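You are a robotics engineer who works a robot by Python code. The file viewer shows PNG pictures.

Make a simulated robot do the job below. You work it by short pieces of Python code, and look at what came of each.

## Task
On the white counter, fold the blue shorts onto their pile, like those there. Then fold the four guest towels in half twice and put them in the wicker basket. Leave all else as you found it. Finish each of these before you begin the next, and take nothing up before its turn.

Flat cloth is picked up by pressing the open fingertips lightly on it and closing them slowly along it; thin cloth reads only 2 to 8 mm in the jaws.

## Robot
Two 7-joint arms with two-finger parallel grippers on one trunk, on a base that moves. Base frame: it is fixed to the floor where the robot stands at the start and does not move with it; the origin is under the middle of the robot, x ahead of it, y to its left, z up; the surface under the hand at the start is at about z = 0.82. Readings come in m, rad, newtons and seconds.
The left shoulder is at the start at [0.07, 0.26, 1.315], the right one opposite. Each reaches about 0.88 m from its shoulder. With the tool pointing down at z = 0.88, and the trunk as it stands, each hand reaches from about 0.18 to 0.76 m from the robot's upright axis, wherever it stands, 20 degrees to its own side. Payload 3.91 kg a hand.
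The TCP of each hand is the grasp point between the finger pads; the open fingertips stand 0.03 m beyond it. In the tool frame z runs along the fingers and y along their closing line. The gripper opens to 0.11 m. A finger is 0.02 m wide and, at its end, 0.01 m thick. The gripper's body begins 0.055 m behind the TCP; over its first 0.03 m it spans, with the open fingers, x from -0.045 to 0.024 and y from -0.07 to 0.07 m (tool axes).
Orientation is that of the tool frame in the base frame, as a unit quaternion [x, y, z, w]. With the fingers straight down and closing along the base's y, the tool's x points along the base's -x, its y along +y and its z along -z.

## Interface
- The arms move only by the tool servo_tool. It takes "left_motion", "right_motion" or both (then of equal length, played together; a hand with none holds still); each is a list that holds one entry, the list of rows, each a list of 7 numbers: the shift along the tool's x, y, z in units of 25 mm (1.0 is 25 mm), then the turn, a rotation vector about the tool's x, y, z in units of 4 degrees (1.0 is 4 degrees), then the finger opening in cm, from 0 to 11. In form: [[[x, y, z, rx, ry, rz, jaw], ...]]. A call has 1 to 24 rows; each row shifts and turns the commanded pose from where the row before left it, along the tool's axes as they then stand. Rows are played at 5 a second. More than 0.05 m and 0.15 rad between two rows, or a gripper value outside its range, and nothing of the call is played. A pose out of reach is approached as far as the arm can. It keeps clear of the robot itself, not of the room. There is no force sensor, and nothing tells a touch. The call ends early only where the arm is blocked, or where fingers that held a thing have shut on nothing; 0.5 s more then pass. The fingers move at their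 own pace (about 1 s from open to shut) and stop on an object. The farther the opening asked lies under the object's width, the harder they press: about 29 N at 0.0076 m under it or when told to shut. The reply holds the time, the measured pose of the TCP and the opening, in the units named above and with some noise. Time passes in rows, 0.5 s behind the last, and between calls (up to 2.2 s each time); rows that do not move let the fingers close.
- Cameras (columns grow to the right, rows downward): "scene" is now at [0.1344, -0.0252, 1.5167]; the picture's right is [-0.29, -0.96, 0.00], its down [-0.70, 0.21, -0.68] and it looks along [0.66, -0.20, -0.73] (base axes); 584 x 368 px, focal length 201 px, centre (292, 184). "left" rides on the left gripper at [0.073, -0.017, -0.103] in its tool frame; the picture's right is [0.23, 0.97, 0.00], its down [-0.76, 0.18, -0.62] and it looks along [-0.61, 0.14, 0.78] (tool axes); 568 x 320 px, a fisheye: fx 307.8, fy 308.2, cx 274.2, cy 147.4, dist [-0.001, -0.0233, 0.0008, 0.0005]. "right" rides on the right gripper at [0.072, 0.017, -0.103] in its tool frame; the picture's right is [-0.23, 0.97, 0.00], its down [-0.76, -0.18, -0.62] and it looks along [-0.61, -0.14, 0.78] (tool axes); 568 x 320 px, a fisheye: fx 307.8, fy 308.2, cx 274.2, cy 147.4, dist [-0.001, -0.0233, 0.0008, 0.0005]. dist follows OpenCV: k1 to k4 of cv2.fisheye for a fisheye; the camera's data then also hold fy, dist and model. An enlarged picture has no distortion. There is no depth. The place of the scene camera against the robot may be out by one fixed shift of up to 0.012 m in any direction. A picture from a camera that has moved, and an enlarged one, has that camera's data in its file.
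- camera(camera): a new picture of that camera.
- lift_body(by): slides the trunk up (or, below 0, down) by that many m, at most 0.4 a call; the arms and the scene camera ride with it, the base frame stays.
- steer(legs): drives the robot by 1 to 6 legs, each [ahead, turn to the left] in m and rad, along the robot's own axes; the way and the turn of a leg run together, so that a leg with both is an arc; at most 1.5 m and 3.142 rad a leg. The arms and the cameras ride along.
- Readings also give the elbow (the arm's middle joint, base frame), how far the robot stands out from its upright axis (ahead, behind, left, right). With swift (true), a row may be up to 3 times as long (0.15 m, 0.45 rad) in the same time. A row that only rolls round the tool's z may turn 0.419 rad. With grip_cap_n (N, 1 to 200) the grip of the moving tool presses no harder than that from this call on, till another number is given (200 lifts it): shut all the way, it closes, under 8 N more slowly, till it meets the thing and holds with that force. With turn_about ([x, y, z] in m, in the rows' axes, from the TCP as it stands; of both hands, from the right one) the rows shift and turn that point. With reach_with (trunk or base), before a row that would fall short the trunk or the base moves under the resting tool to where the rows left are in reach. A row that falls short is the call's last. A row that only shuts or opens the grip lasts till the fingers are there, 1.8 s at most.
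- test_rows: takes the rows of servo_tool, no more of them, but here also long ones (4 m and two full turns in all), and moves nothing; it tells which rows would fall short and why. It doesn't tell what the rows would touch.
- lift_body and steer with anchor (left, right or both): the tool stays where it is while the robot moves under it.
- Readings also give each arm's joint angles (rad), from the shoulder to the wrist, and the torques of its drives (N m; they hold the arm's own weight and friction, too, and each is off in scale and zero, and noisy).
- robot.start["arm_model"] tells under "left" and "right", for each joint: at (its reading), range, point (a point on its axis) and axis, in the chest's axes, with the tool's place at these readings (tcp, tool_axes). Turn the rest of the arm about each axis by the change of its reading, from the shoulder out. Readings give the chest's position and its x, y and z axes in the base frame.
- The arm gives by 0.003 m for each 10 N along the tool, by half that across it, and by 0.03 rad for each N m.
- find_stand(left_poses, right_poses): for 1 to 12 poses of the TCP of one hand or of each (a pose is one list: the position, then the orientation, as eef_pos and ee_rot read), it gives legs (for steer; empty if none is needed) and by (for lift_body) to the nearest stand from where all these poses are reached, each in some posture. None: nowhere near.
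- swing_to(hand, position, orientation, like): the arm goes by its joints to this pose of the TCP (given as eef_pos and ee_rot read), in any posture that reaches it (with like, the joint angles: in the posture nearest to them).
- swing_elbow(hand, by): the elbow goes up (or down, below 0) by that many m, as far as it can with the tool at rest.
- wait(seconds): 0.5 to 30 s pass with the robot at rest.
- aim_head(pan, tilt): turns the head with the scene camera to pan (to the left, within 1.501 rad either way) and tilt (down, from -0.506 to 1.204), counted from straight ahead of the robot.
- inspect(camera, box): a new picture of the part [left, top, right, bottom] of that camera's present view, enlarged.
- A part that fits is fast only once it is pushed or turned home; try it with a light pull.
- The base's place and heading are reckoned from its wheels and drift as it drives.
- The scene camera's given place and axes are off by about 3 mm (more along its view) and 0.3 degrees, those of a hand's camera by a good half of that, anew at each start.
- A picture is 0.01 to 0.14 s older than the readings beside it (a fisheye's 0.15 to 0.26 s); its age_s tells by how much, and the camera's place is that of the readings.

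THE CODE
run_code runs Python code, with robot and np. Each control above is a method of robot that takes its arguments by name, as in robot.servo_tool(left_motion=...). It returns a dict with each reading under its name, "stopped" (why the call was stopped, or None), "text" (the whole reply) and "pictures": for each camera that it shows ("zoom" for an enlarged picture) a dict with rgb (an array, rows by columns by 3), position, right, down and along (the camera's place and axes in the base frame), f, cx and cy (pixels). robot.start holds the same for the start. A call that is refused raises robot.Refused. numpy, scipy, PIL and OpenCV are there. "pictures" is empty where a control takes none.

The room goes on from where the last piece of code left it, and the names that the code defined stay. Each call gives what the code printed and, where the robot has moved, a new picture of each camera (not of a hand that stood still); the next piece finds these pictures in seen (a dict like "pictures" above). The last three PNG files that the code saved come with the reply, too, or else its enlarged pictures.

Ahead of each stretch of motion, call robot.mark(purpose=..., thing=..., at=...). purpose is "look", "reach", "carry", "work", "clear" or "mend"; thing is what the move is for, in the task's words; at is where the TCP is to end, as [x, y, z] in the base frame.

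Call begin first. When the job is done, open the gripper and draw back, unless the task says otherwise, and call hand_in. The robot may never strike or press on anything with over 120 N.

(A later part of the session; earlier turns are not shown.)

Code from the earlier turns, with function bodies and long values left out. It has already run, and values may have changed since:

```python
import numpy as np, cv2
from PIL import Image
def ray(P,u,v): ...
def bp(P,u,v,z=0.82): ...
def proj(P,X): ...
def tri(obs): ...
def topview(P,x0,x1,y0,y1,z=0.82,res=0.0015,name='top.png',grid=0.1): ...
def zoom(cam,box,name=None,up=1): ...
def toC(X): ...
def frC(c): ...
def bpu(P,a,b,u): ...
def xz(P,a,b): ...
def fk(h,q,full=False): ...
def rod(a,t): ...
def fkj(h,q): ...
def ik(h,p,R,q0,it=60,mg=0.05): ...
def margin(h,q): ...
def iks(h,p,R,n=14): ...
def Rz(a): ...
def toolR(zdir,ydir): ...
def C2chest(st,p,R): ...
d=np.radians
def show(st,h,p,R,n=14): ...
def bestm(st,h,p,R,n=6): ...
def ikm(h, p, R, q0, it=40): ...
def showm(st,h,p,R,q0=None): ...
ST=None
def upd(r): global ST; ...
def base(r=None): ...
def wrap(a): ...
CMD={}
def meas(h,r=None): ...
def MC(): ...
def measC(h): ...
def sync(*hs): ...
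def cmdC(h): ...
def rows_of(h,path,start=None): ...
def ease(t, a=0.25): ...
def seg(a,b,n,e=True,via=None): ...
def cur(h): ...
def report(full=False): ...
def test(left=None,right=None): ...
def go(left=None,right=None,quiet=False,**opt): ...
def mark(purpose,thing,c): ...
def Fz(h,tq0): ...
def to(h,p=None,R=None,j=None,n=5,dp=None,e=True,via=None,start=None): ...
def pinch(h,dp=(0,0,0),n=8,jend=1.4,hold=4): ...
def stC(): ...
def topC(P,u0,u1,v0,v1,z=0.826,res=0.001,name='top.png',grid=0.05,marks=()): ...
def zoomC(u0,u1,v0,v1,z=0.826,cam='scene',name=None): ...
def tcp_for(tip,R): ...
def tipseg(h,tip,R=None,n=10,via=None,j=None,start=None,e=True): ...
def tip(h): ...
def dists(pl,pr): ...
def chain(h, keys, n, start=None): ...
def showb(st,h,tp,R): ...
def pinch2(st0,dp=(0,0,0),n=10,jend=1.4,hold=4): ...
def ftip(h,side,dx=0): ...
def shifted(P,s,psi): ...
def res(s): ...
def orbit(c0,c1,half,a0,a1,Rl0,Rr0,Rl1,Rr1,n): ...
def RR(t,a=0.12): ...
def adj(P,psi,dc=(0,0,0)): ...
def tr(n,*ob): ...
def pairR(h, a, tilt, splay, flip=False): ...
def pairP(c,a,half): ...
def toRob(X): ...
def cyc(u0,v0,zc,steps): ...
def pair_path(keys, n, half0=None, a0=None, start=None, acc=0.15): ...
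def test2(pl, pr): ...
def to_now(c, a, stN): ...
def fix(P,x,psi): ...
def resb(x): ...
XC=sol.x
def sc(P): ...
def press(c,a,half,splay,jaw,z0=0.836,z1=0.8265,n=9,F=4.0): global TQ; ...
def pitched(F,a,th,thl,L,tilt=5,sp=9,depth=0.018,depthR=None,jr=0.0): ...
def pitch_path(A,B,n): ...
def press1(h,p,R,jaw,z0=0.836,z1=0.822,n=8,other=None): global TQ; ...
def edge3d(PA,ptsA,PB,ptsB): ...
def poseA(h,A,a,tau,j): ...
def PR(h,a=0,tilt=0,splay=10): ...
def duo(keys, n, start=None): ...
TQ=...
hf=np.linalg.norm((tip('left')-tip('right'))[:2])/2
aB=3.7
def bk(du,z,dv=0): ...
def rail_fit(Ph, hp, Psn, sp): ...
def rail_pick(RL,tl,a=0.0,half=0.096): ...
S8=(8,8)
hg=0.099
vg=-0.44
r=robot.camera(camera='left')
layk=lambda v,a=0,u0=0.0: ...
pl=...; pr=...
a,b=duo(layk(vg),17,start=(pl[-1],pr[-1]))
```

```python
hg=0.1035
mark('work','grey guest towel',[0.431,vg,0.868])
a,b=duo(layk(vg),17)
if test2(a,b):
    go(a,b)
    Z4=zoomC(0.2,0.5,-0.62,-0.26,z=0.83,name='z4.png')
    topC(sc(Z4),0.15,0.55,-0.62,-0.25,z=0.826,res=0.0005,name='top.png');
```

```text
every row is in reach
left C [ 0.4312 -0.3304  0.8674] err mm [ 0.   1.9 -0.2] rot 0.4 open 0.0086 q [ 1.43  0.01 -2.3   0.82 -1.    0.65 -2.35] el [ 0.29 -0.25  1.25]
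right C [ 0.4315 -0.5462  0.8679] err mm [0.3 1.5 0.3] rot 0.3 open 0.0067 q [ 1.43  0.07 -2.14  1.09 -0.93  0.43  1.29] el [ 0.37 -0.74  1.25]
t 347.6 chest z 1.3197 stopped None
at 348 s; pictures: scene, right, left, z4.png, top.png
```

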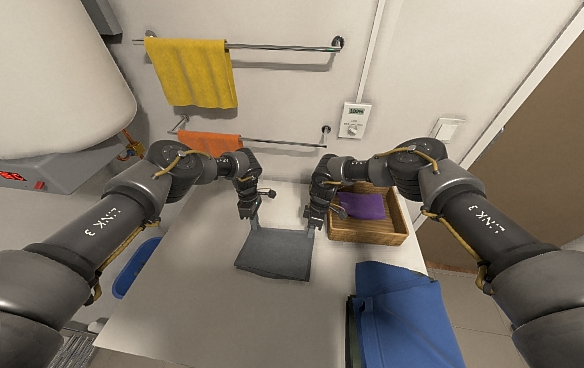

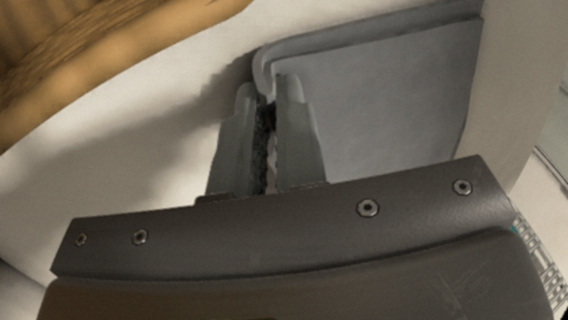

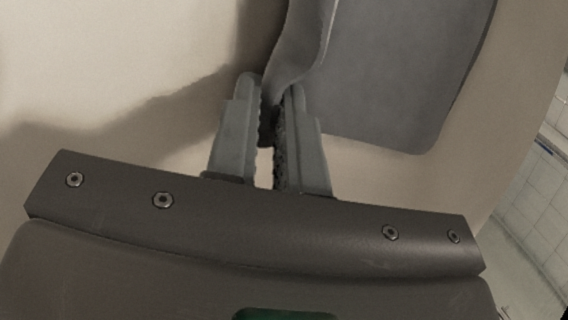

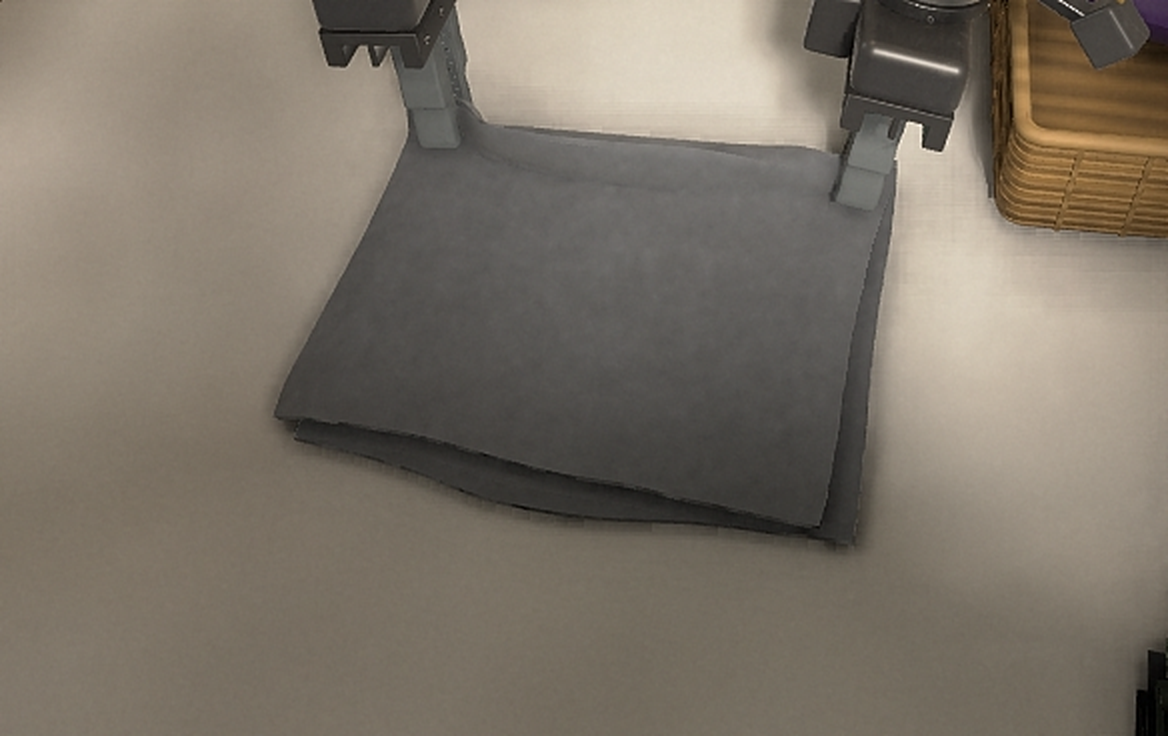

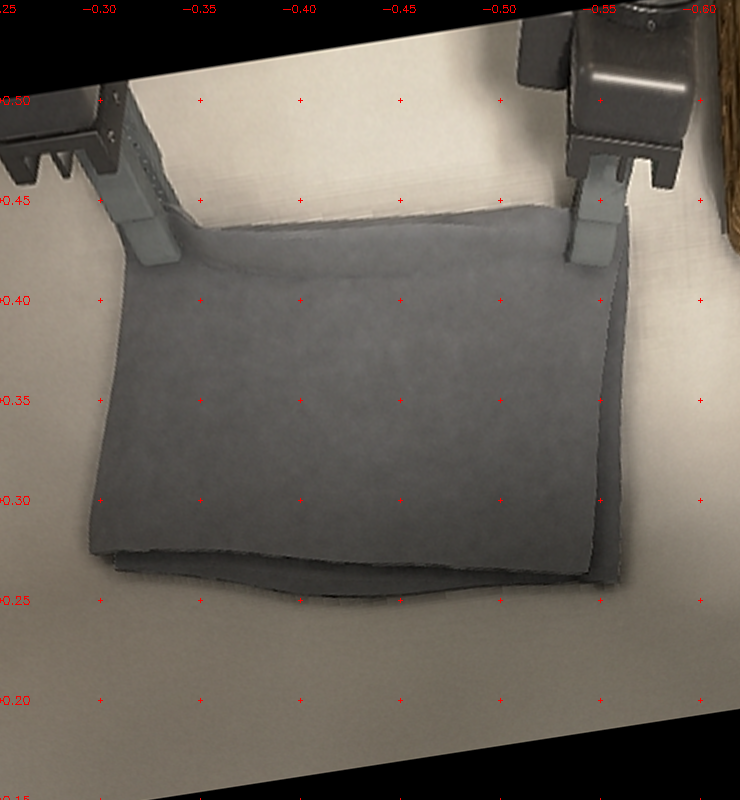

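```python
def release_to_mid(near,far,a,n=16):
    out=[]
    for h in ('left','right'):
        c=cur(h);z=c[1][:,2];b=c[0]
        L=[(b+[0.002,0,0],c[1],2.6),(b+[0.005,0,0.001],c[1],2.6),(b+[0.008,0,0]-0.008*z,c[1],2.8),(b+[0.010,0,0]-0.025*z,c[1],3.0)]
        t0=L[-1][0]+0.03*z
        if h=='left':
            e=np.array([near[0],near[1],0.885]);mid=0.5*(t0+e)+[-0.02,0.025,0];mid[2]=0.905
            L+=chain(h,[(mid,PR(h,a/2,-6,7),4.0),(e,PR(h,a,0,5),5.0)],n,start=L[-1])
        else:
            e=np.array([far[0],far[1],0.885]);mid=0.5*(t0+e)+[0.005,-0.015,0];mid[2]=0.905
            L+=chain(h,[(mid,PR(h,a/2,-6,5),4.0),(e,PR(h,a,0,2),5.0)],n,start=L[-1])
        out.append(L)
    return out
mark('clear','grey guest towel',[0.36,-0.433,0.915])
a,b=release_to_mid([0.282,-0.428],[0.432,-0.44],86)
print(np.round([np.linalg.norm(x[0]-y[0]) for x,y in zip(a,b)],3))
if test2(a,b):
    go(a,b)
    Z4=zoomC(0.2,0.5,-0.62,-0.26,z=0.83)
    topC(sc(Z4),0.15,0.55,-0.62,-0.25,z=0.826,res=0.0005,name='top.png');
    Z7=zoom('left',[60,0,470,170]);topC(Z7,0.22,0.34,-0.58,-0.27,z=0.8265,res=0.0003,name='tl.png',grid=0.02);
    Pr=robot.camera(camera='right')['pictures']['right'];topC(Pr,0.23,0.50,-0.60,-0.27,z=0.83,res=0.0004,name='tr.png',grid=0.05);
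```

```text
[0.215 0.215 0.218 0.222 0.222 0.219 0.215 0.21  0.205 0.199 0.194 0.189 0.184 0.177 0.17  0.163 0.157 0.154 0.154 0.154]
every row is in reach
left C [ 0.2795 -0.4258  0.9143] err mm [ 0.1  2.1 -0.6] rot 0.3 open 0.0503 q [ 1.46  0.13 -1.99  1.93 -1.2  -0.34 -0.02] el [ 0.28 -0.21  1.27]
right C [ 0.4334 -0.4382  0.9148] err mm [ 0.4  1.9 -0.2] rot 0.4 open 0.0486 q [ 1.52 -0.26 -2.19  0.96 -1.03  0.33 -0.03] el [ 0.33 -0.63  1.28]
t 352.3 chest z 1.3201 stopped None
at 352 s; pictures: scene, right, left, top.png, tl.png, tr.png
```

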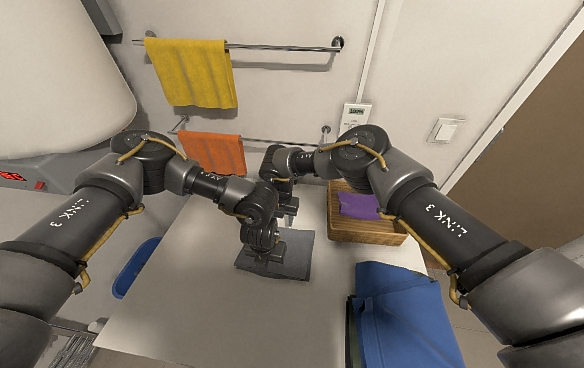

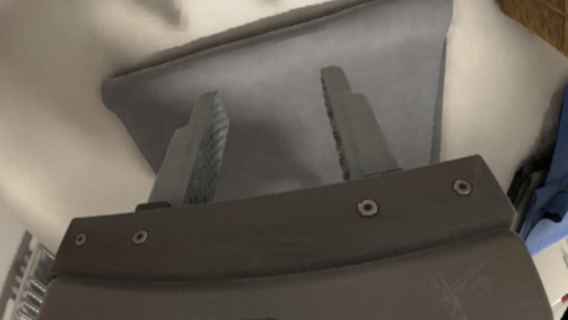

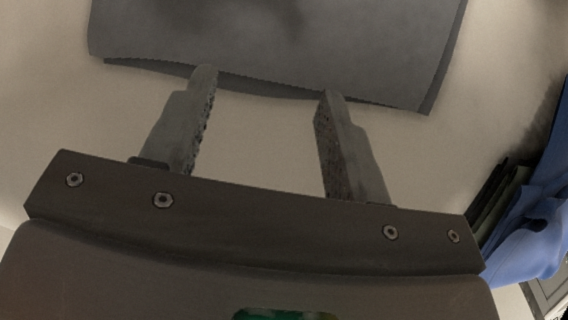

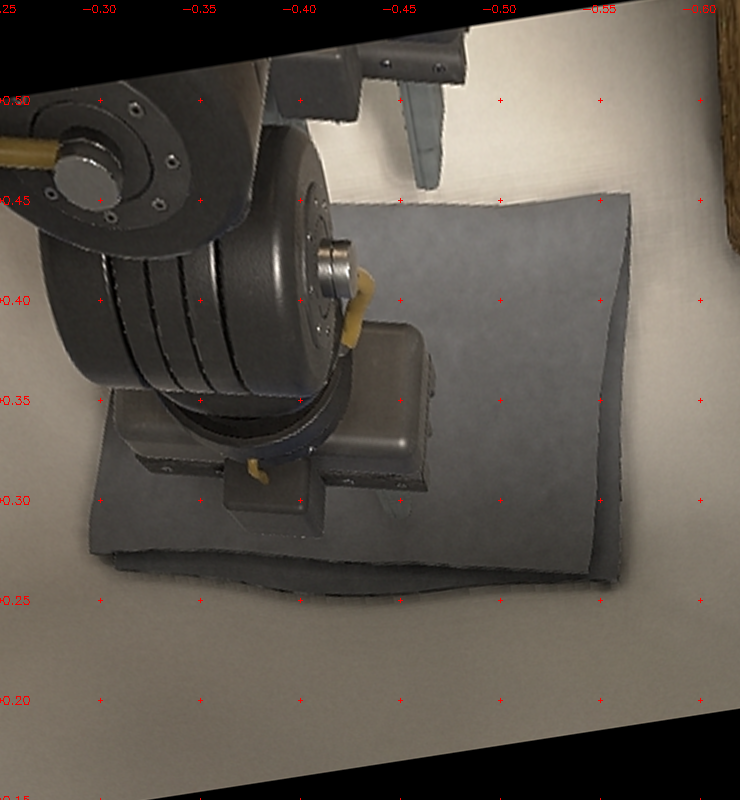

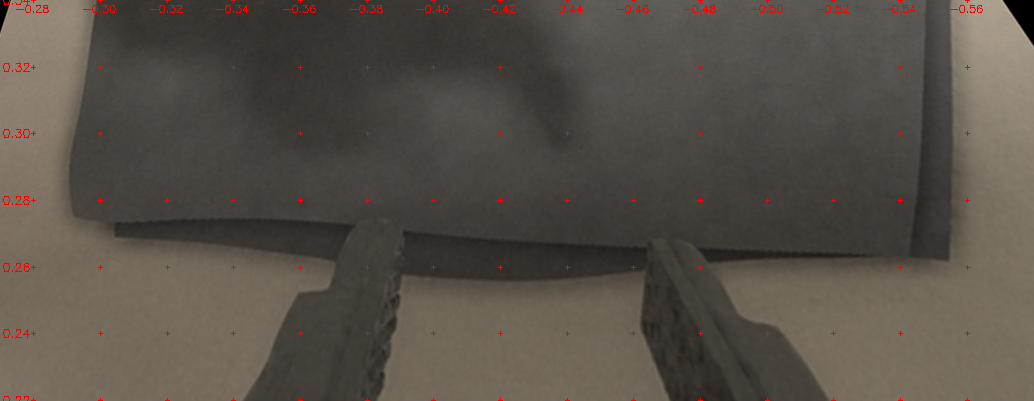

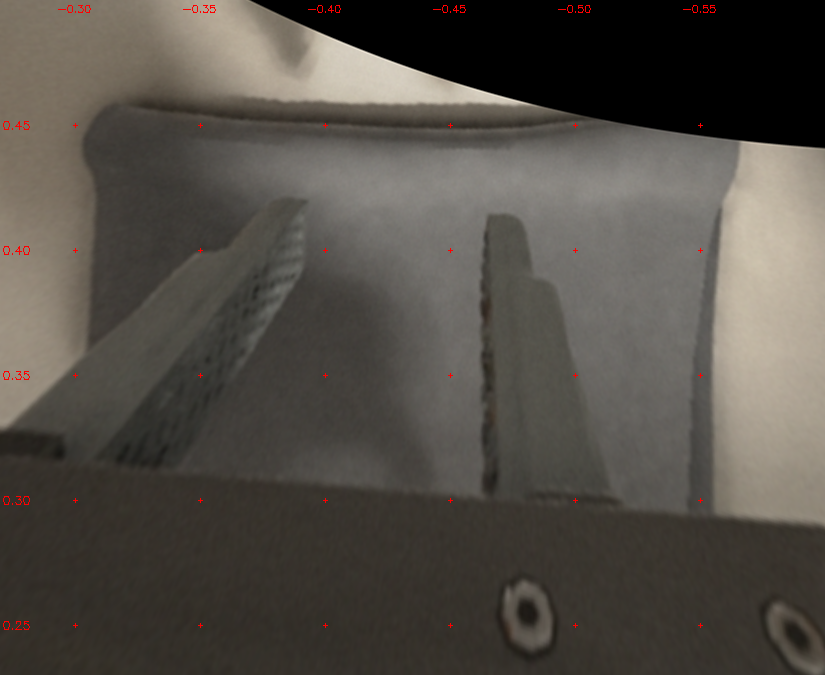

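```python
def mid_pinch(near,far,a,thing):
    global TQ
    mark('reach',thing,[(near[0]+far[0])/2,(near[1]+far[1])/2,0.857])
    pl=tipseg('left',[near[0],near[1],0.838],PR('left',a,0,5),n=5,j=5);pr=tipseg('right',[far[0],far[1],0.838],PR('right',a,0,2),n=5,j=5)
    pl2=to('left',dp=[0,0,-0.012],n=3,start=pl[-1]);pr2=to('right',dp=[0,0,-0.012],n=3,start=pr[-1])
    if not test2(pl+pl2,pr+pr2): return False
    go(pl,pr,quiet=True);TQ={k:np.array(ST[k+'_joint torques']) for k in CMD};e0={h:measC(h)[0][2]-cmdC(h)[0][2] for h in CMD}
    go(pl2,pr2,quiet=True);F=[Fz(h,TQ[h])[2] for h in CMD];g=[1000*(measC(h)[0][2]-cmdC(h)[0][2]-e0[h]) for h in CMD];print('F',np.round(F,1),'give',np.round(g,1))
    if min(F)<2 or max(F)>15: return False
    mark('work',thing,[(near[0]+far[0])/2,(near[1]+far[1])/2,0.858])
    go(pinch2(cur('left'),n=11,jend=1.5,hold=2),pinch2(cur('right'),n=11,jend=1.5,hold=2));return True
mid_pinch([0.285,-0.4265],[0.429,-0.4375],85.7,'grey guest towel')
Z7=zoom('left',[170,20,370,190],'z7.png',2)
Z8=zoom('right',[170,0,370,170],'z8.png',2)
Z4=zoomC(0.2,0.38,-0.56,-0.30,z=0.83,name='z4.png')
```

```text
every row is in reach
F [3.1 4.4] give [2.  1.5]
left C [ 0.2835 -0.4253  0.8583] err mm [1.1 1.  2.4] rot 0.3 open 0.0103 q [ 1.35  0.13 -2.04  1.79 -1.11 -0.4  -0.17] el [ 0.27 -0.21  1.22]
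right C [ 0.4294 -0.4364  0.8583] err mm [-0.6  1.2  2.3] rot 0.3 open 0.0078 q [ 1.37 -0.3  -2.19  0.76 -1.03  0.28 -0.14] el [ 0.32 -0.61  1.23]
t 365.2 chest z 1.3197 stopped None
at 365 s; pictures: scene, right, left, z7.png, z8.png, z4.png
```

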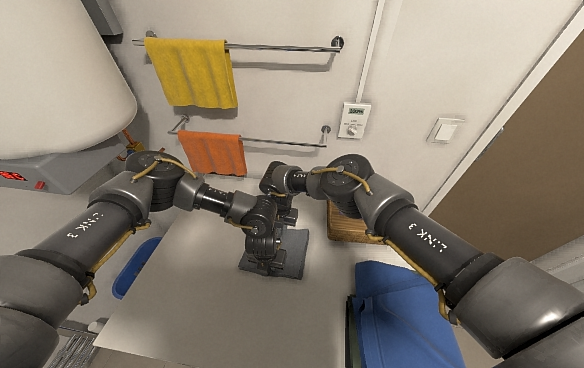

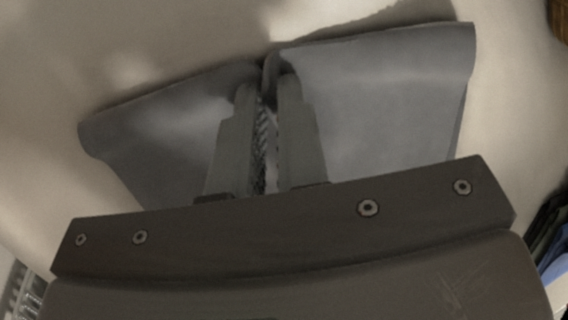

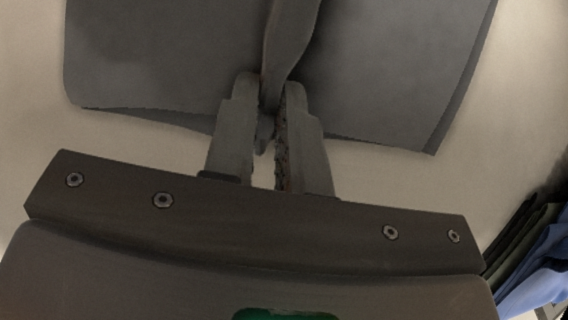

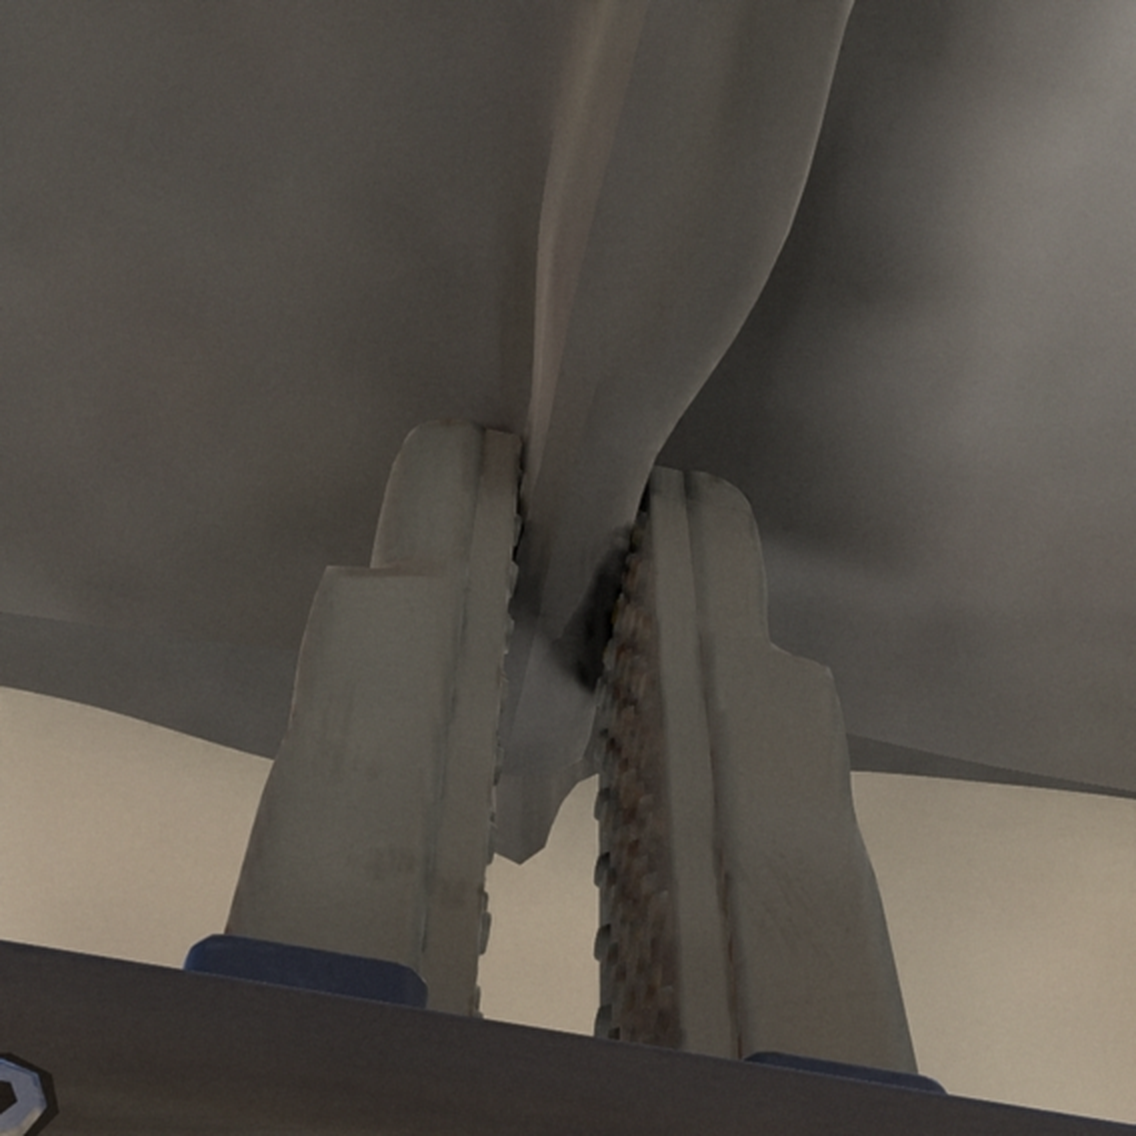

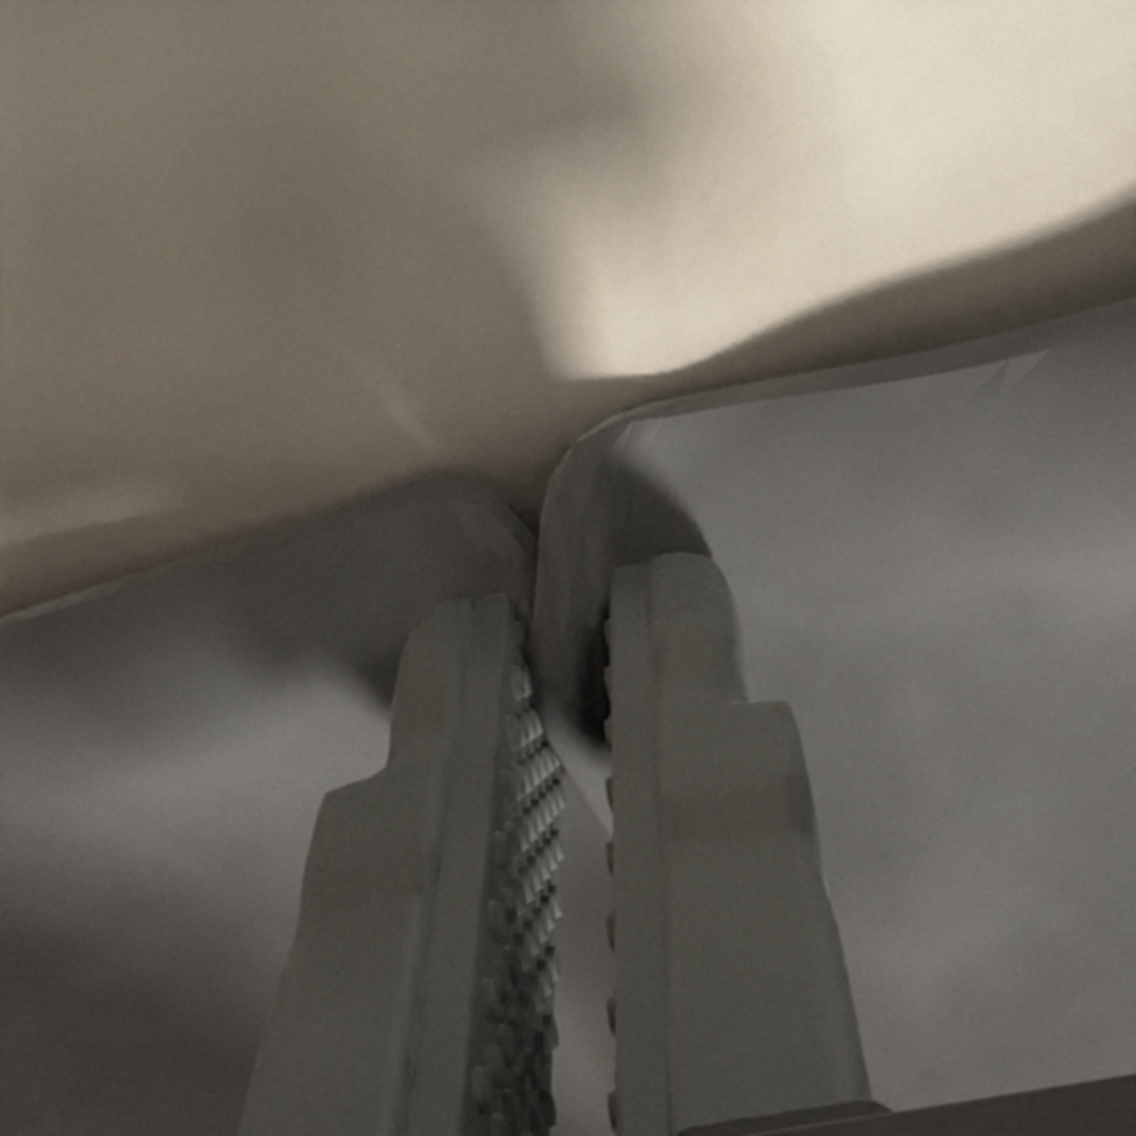

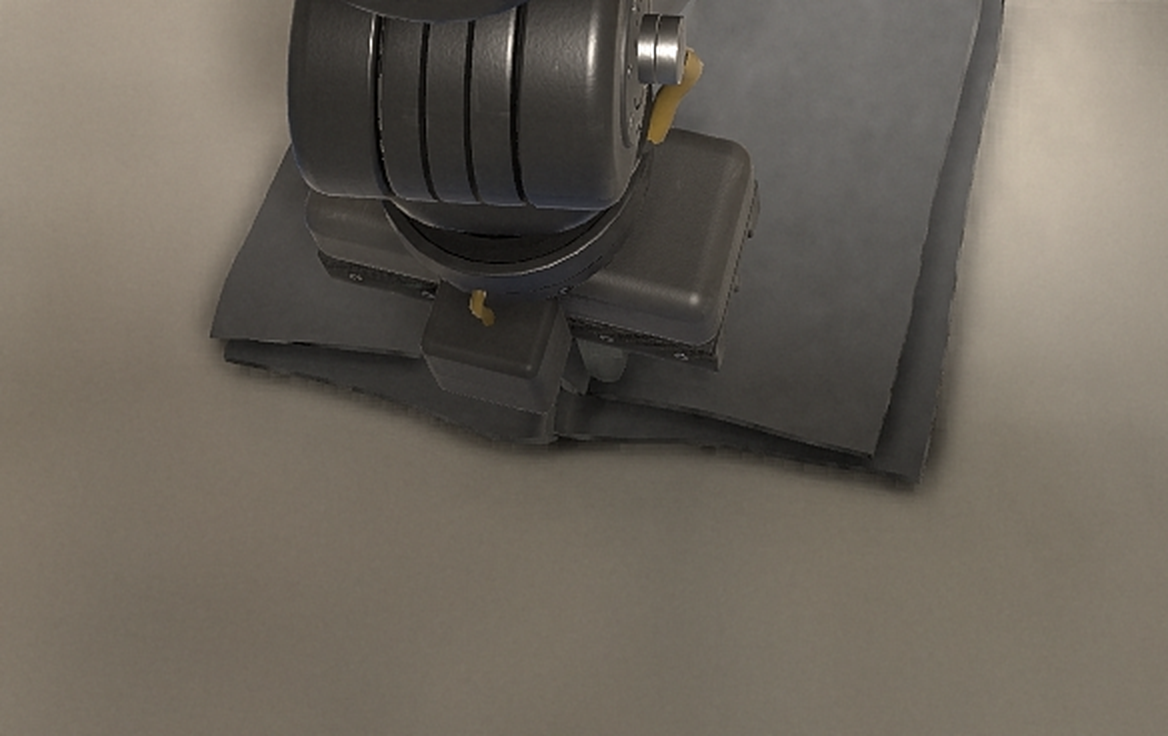

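```python
def lift_orbit(aend,cend,thing):
    global hf
    tl_,tr__=[cur(h)[0]+0.03*cur(h)[1][:,2] for h in ('left','right')]
    c=(tl_+tr__)/2;e=tl_-tr__;hf=np.hypot(e[0],e[1])/2;a0=np.degrees(np.arctan2(-e[0],e[1]));print(hf,a0)
    cend=np.array(cend);mark('work',thing,cend+[0,0,0.03])
    m=c+(cend-c)*0.45;m[2]=1.025
    pl,pr=duo([([c[0],c[1],0.875],a0,hf,0,(5,2),0,.06),([c[0]+0.003,c[1]-0.002,0.965],a0-4,hf,0,(6,3),0,.09),(m,(a0-4+aend)/2+2,hf,4,(7,5),0,.12),(cend,aend,hf,12,(7,5),0,.12)],24)
    if test2(pl,pr): go(pl,pr);return True
lift_orbit(25.5,[0.42,-0.48,1.05],'grey guest towel')
Z4=zoomC(0.30,0.52,-0.61,-0.35,z=0.98,name='z4.png')
Z8=zoom('right',[150,0,390,170],'z8.png',2)
```

```text
0.07220976388273269 85.6317225654116
every row is in reach
left C [ 0.383  -0.4119  1.0791] err mm [ 1.2  2.3 -0. ] rot 0.2 open 0.008 q [ 1.88  0.17 -1.95  1.89 -1.14 -0.06 -1.17] el [ 0.27 -0.19  1.42]
right C [ 0.4463 -0.5481  1.0798] err mm [-0.3  2.1  0.6] rot 0.3 open 0.0067 q [ 1.75  0.29 -1.79  1.72 -1.21 -0.02  1.15] el [ 0.37 -0.82  1.38]
t 370.5 chest z 1.3203 stopped None
at 371 s; pictures: scene, right, left, z4.png, z8.png
```

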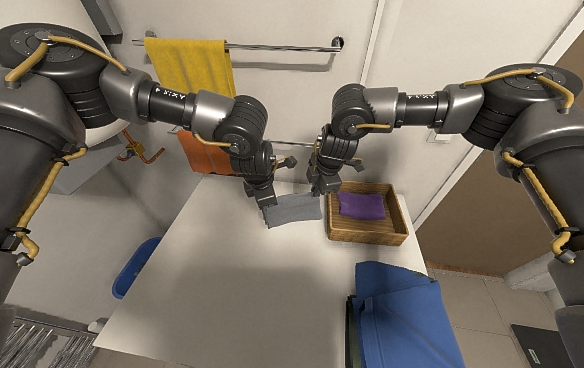

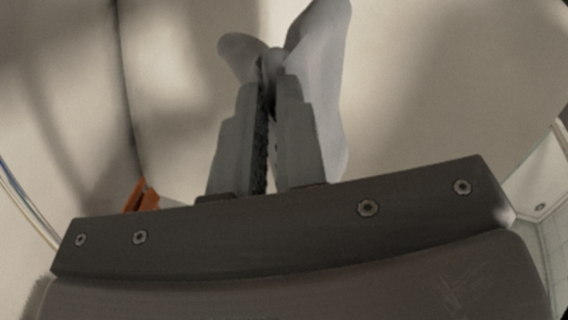

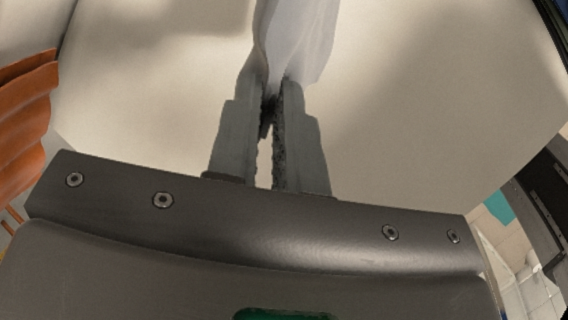

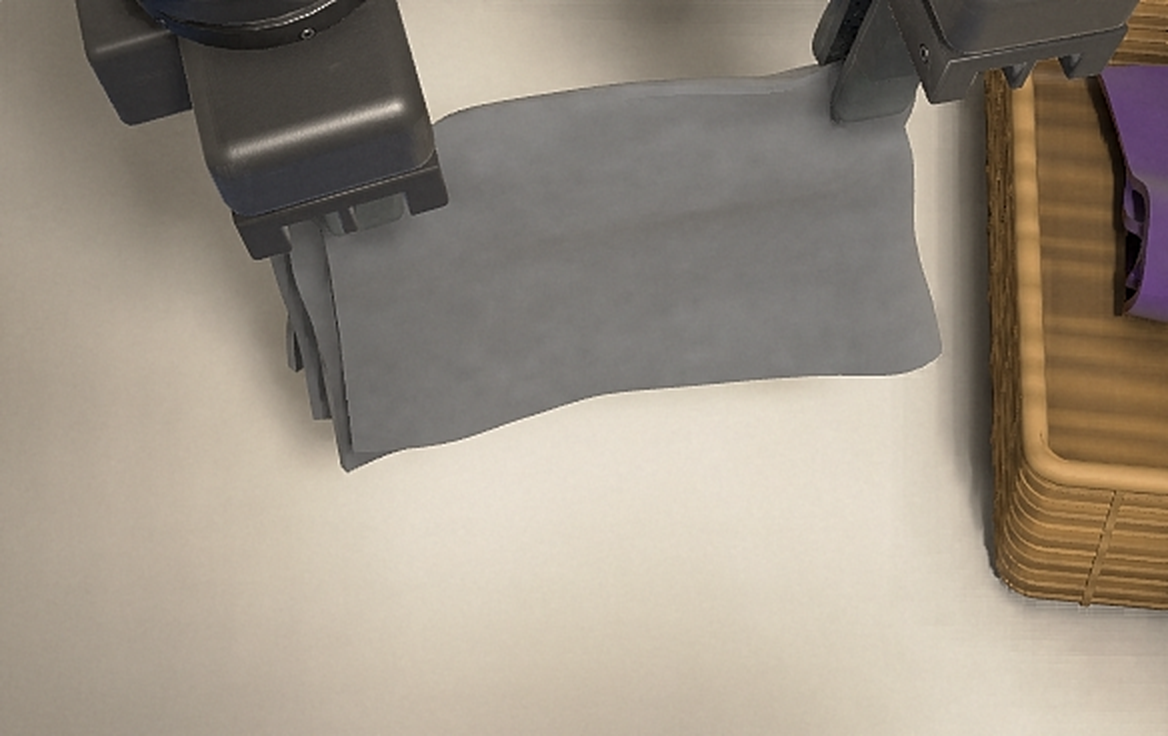

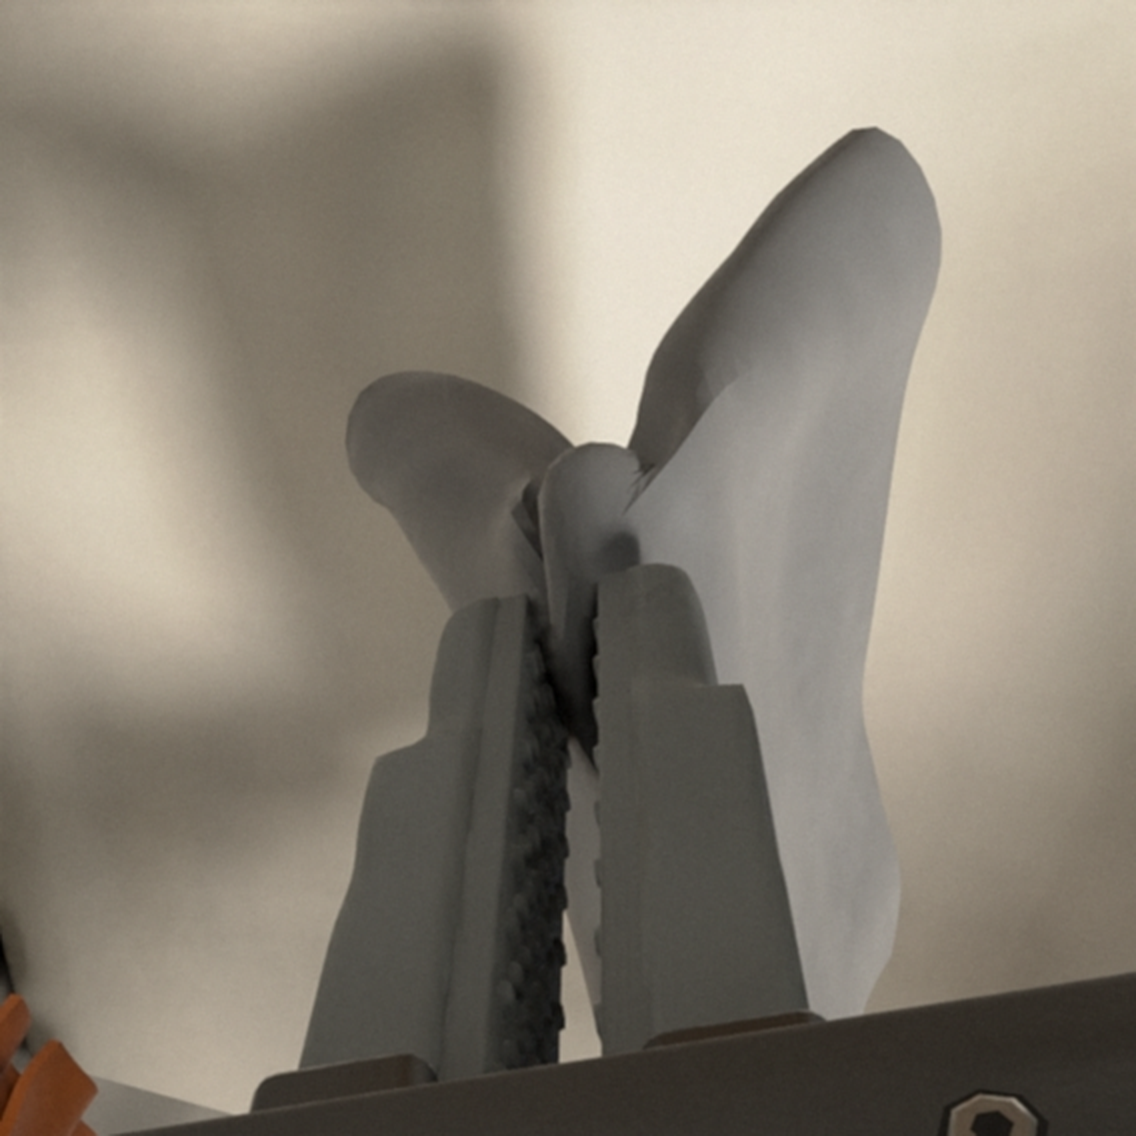

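```python
Zb0=zoomC(0.42,0.70,-0.90,-0.58,z=0.86);topC(sc(Zb0),0.40,0.72,-0.92,-0.58,z=0.85,res=0.0005,name='top0.png');
mark('carry','grey guest towel',[0.415,-0.68,1.08])
r=upd(robot.steer(legs=[[0,float(d(-11.8)-stC()[2])]]));sync();print(stC(),np.degrees(stC()[2]));report()
Zb=zoomC(0.38,0.72,-0.92,-0.54,z=0.86);topC(sc(Zb),0.36,0.74,-0.92,-0.54,z=0.895,res=0.0005,name='top.png',grid=0.05);
Pr=robot.camera(camera='right')['pictures']['right'];topC(Pr,0.36,0.74,-0.92,-0.54,z=0.895,res=0.0005,name='tr.png',grid=0.05);
```

```text
(np.float64(-0.11144098024431341), np.float64(-0.5556118410564939), np.float64(-0.2016834051415561), np.float64(1.3203)) -11.555607912438253
left C [ 0.4016 -0.5966  1.0783] err mm [0. 0. 0.] rot 0.0 open 0.008 q [ 1.87  0.17 -1.95  1.89 -1.14 -0.06 -1.17] el [ 0.37 -0.35  1.42]
right C [ 0.4131 -0.7462  1.0797] err mm [0. 0. 0.] rot 0.0 open 0.0067 q [ 1.75  0.29 -1.79  1.72 -1.22 -0.02  1.14] el [ 0.25 -0.98  1.38]
t 373.8 chest z 1.3203 stopped None
at 374 s; pictures: scene, right, left, top0.png, top.png, tr.png
```

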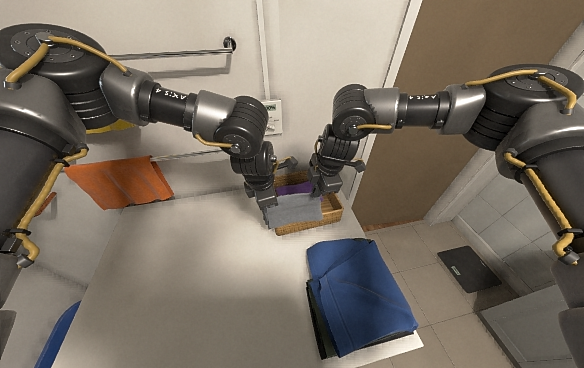

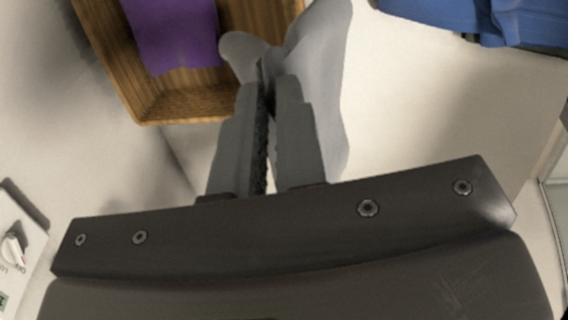

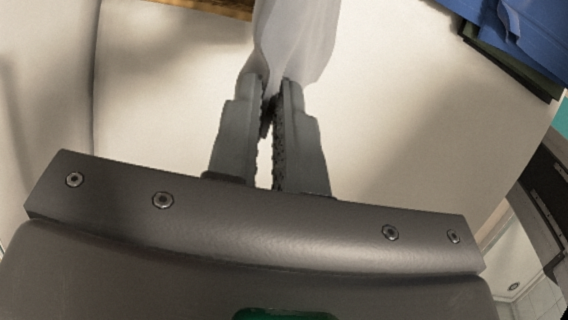

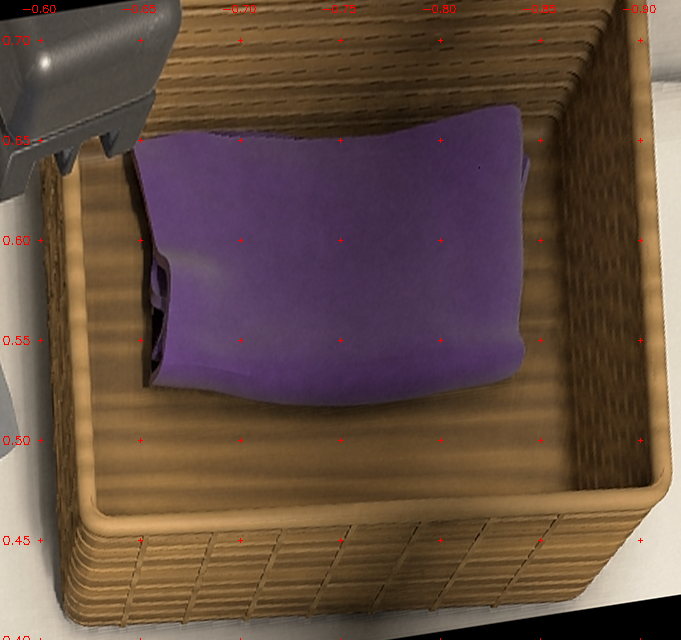

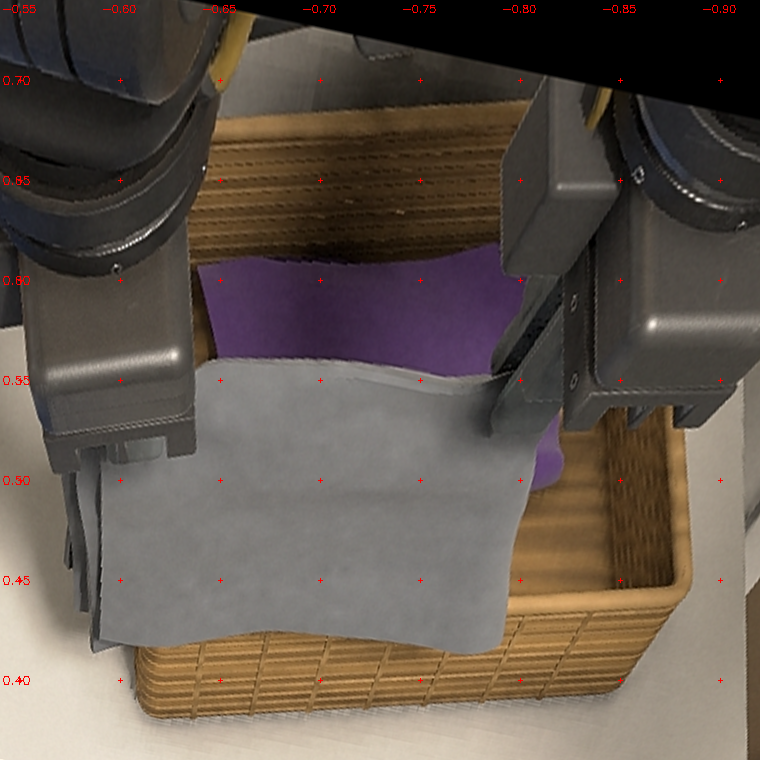

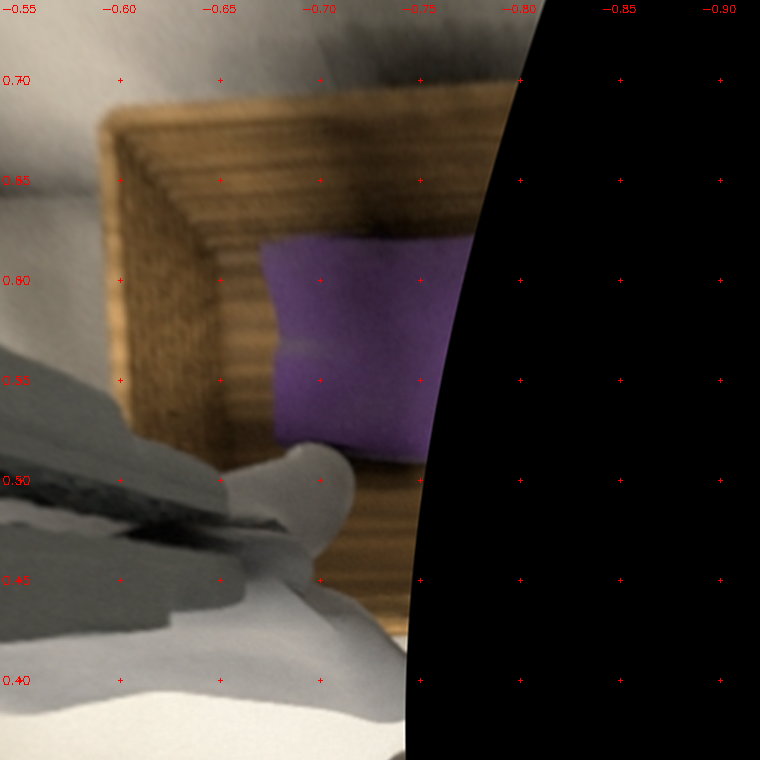

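```python
Z8=zoom('right',[100,0,260,130],'z8.png',2)
Zs1=zoom('scene',[268,172,325,205],'zs1.png',2)
Image.fromarray(Zb0['rgb']).resize((1168,736),Image.LANCZOS).save('zb0.png')
```

```text
at 374 s; pictures: z8.png, zs1.png, zb0.png
```

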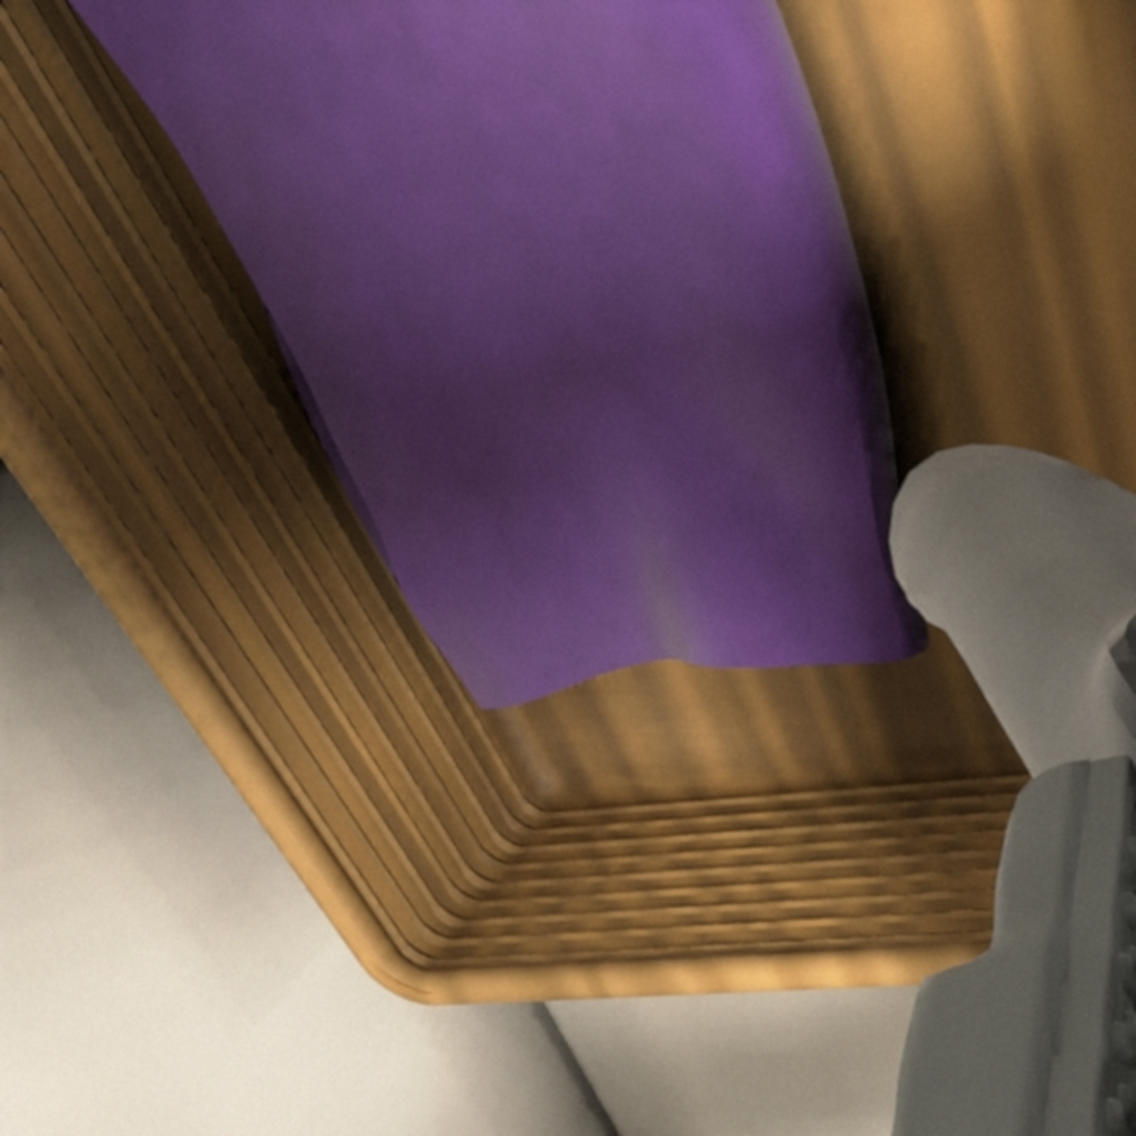

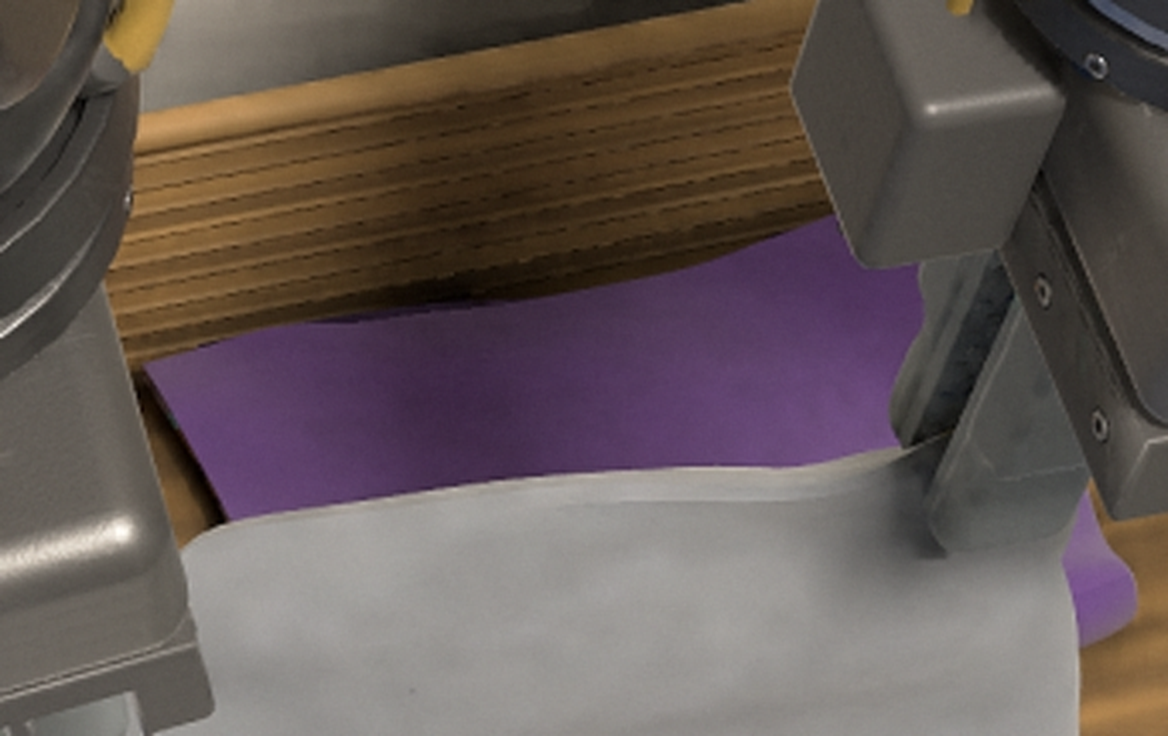

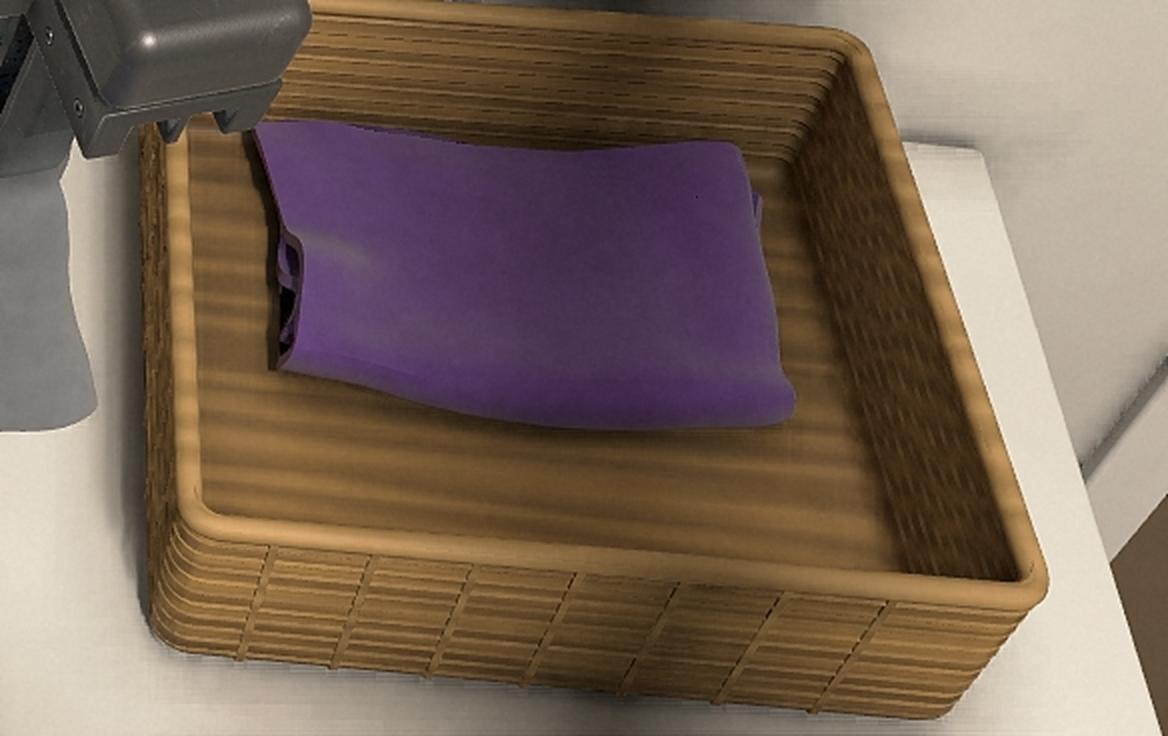

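```python
Zs1s=sc(Zs1);Zb0s=fix(Zb0,XC,d(9.23))
tr('far-left corner',(Zs1s,144,366),(Z8,481,709))
tr('far-left corner0',(Zb0s,256,127),(Z8,481,709))
tr('bump',(Zb0s,300,240),(Z8,672,660))
tr('ridge-left',(Zb0s,282,367),(Z8,924,648))
for z in (0.822,0.826,0.83): print('floor BL',z,toC(bp(Z8,538/2,808/2,z)))
for z in (0.89,0.895,0.9): print('rim BL',z,toC(bp(Z8,418/2,962/2,z)))
```

```text
far-left corner [ 0.6531 -0.6428  0.8484] [(-1.7, -7.3), (6.5, -3.1)]
far-left corner0 [ 0.6472 -0.6467  0.8546] [(0.1, -4.7), (7.5, -3.5)]
bump [ 0.5869 -0.6618  0.8612] [(-0.5, -6.4), (9.9, -5.5)]
ridge-left [ 0.5339 -0.6559  0.8497] [(-1.2, -6.0), (8.4, -5.6)]
floor BL 0.822 [ 0.6779 -0.5947  0.822 ]
floor BL 0.826 [ 0.6745 -0.5974  0.826 ]
floor BL 0.83 [ 0.6711 -0.6001  0.83  ]
rim BL 0.89 [ 0.6752 -0.5966  0.89  ]
rim BL 0.895 [ 0.67   -0.6008  0.895 ]
rim BL 0.9 [ 0.6648 -0.605   0.9   ]
at 374 s; pictures: none, as the robot has not moved
```

```python
mark('carry','grey guest towel',bk(0.0,0.895))
S=(7,5)
pl,pr=duo([(bk(-0.04,1.042,0.012),aB,hf,24,S,0,.11),(bk(0.05,0.998,-0.003),aB,hf,36,S,0,.10),(bk(0.10,0.968,-0.004),aB,hf,40,S,0,.07)],17)
if test2(pl,pr):
    go(pl,pr)
    Zb=zoomC(0.48,0.72,-0.90,-0.58,z=0.89,name='zb.png')
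    Z8=zoom('right',[190,0,450,190],'z8.png',2);Z7=zoom('left',[190,0,450,190],'z7.png',2)
```

```text
every row is in reach
left C [ 0.631  -0.6656  0.9914] err mm [-0.1 -1.5  0.6] rot 0.2 open 0.0076 q [ 1.56 -0.11 -2.15  0.9  -0.82 -0.32 -1.82] el [ 0.36 -0.46  1.3 ]
right C [ 0.6404 -0.8151  0.9908] err mm [-0.3 -0.7 -0.1] rot 0.3 open 0.0067 q [ 1.47  0.16 -1.91  0.86 -0.58 -0.09  0.46] el [ 0.27 -0.93  1.27]
t 378.1 chest z 1.317 stopped None
at 379 s; pictures: scene, right, left, zb.png, z8.png, z7.png
```

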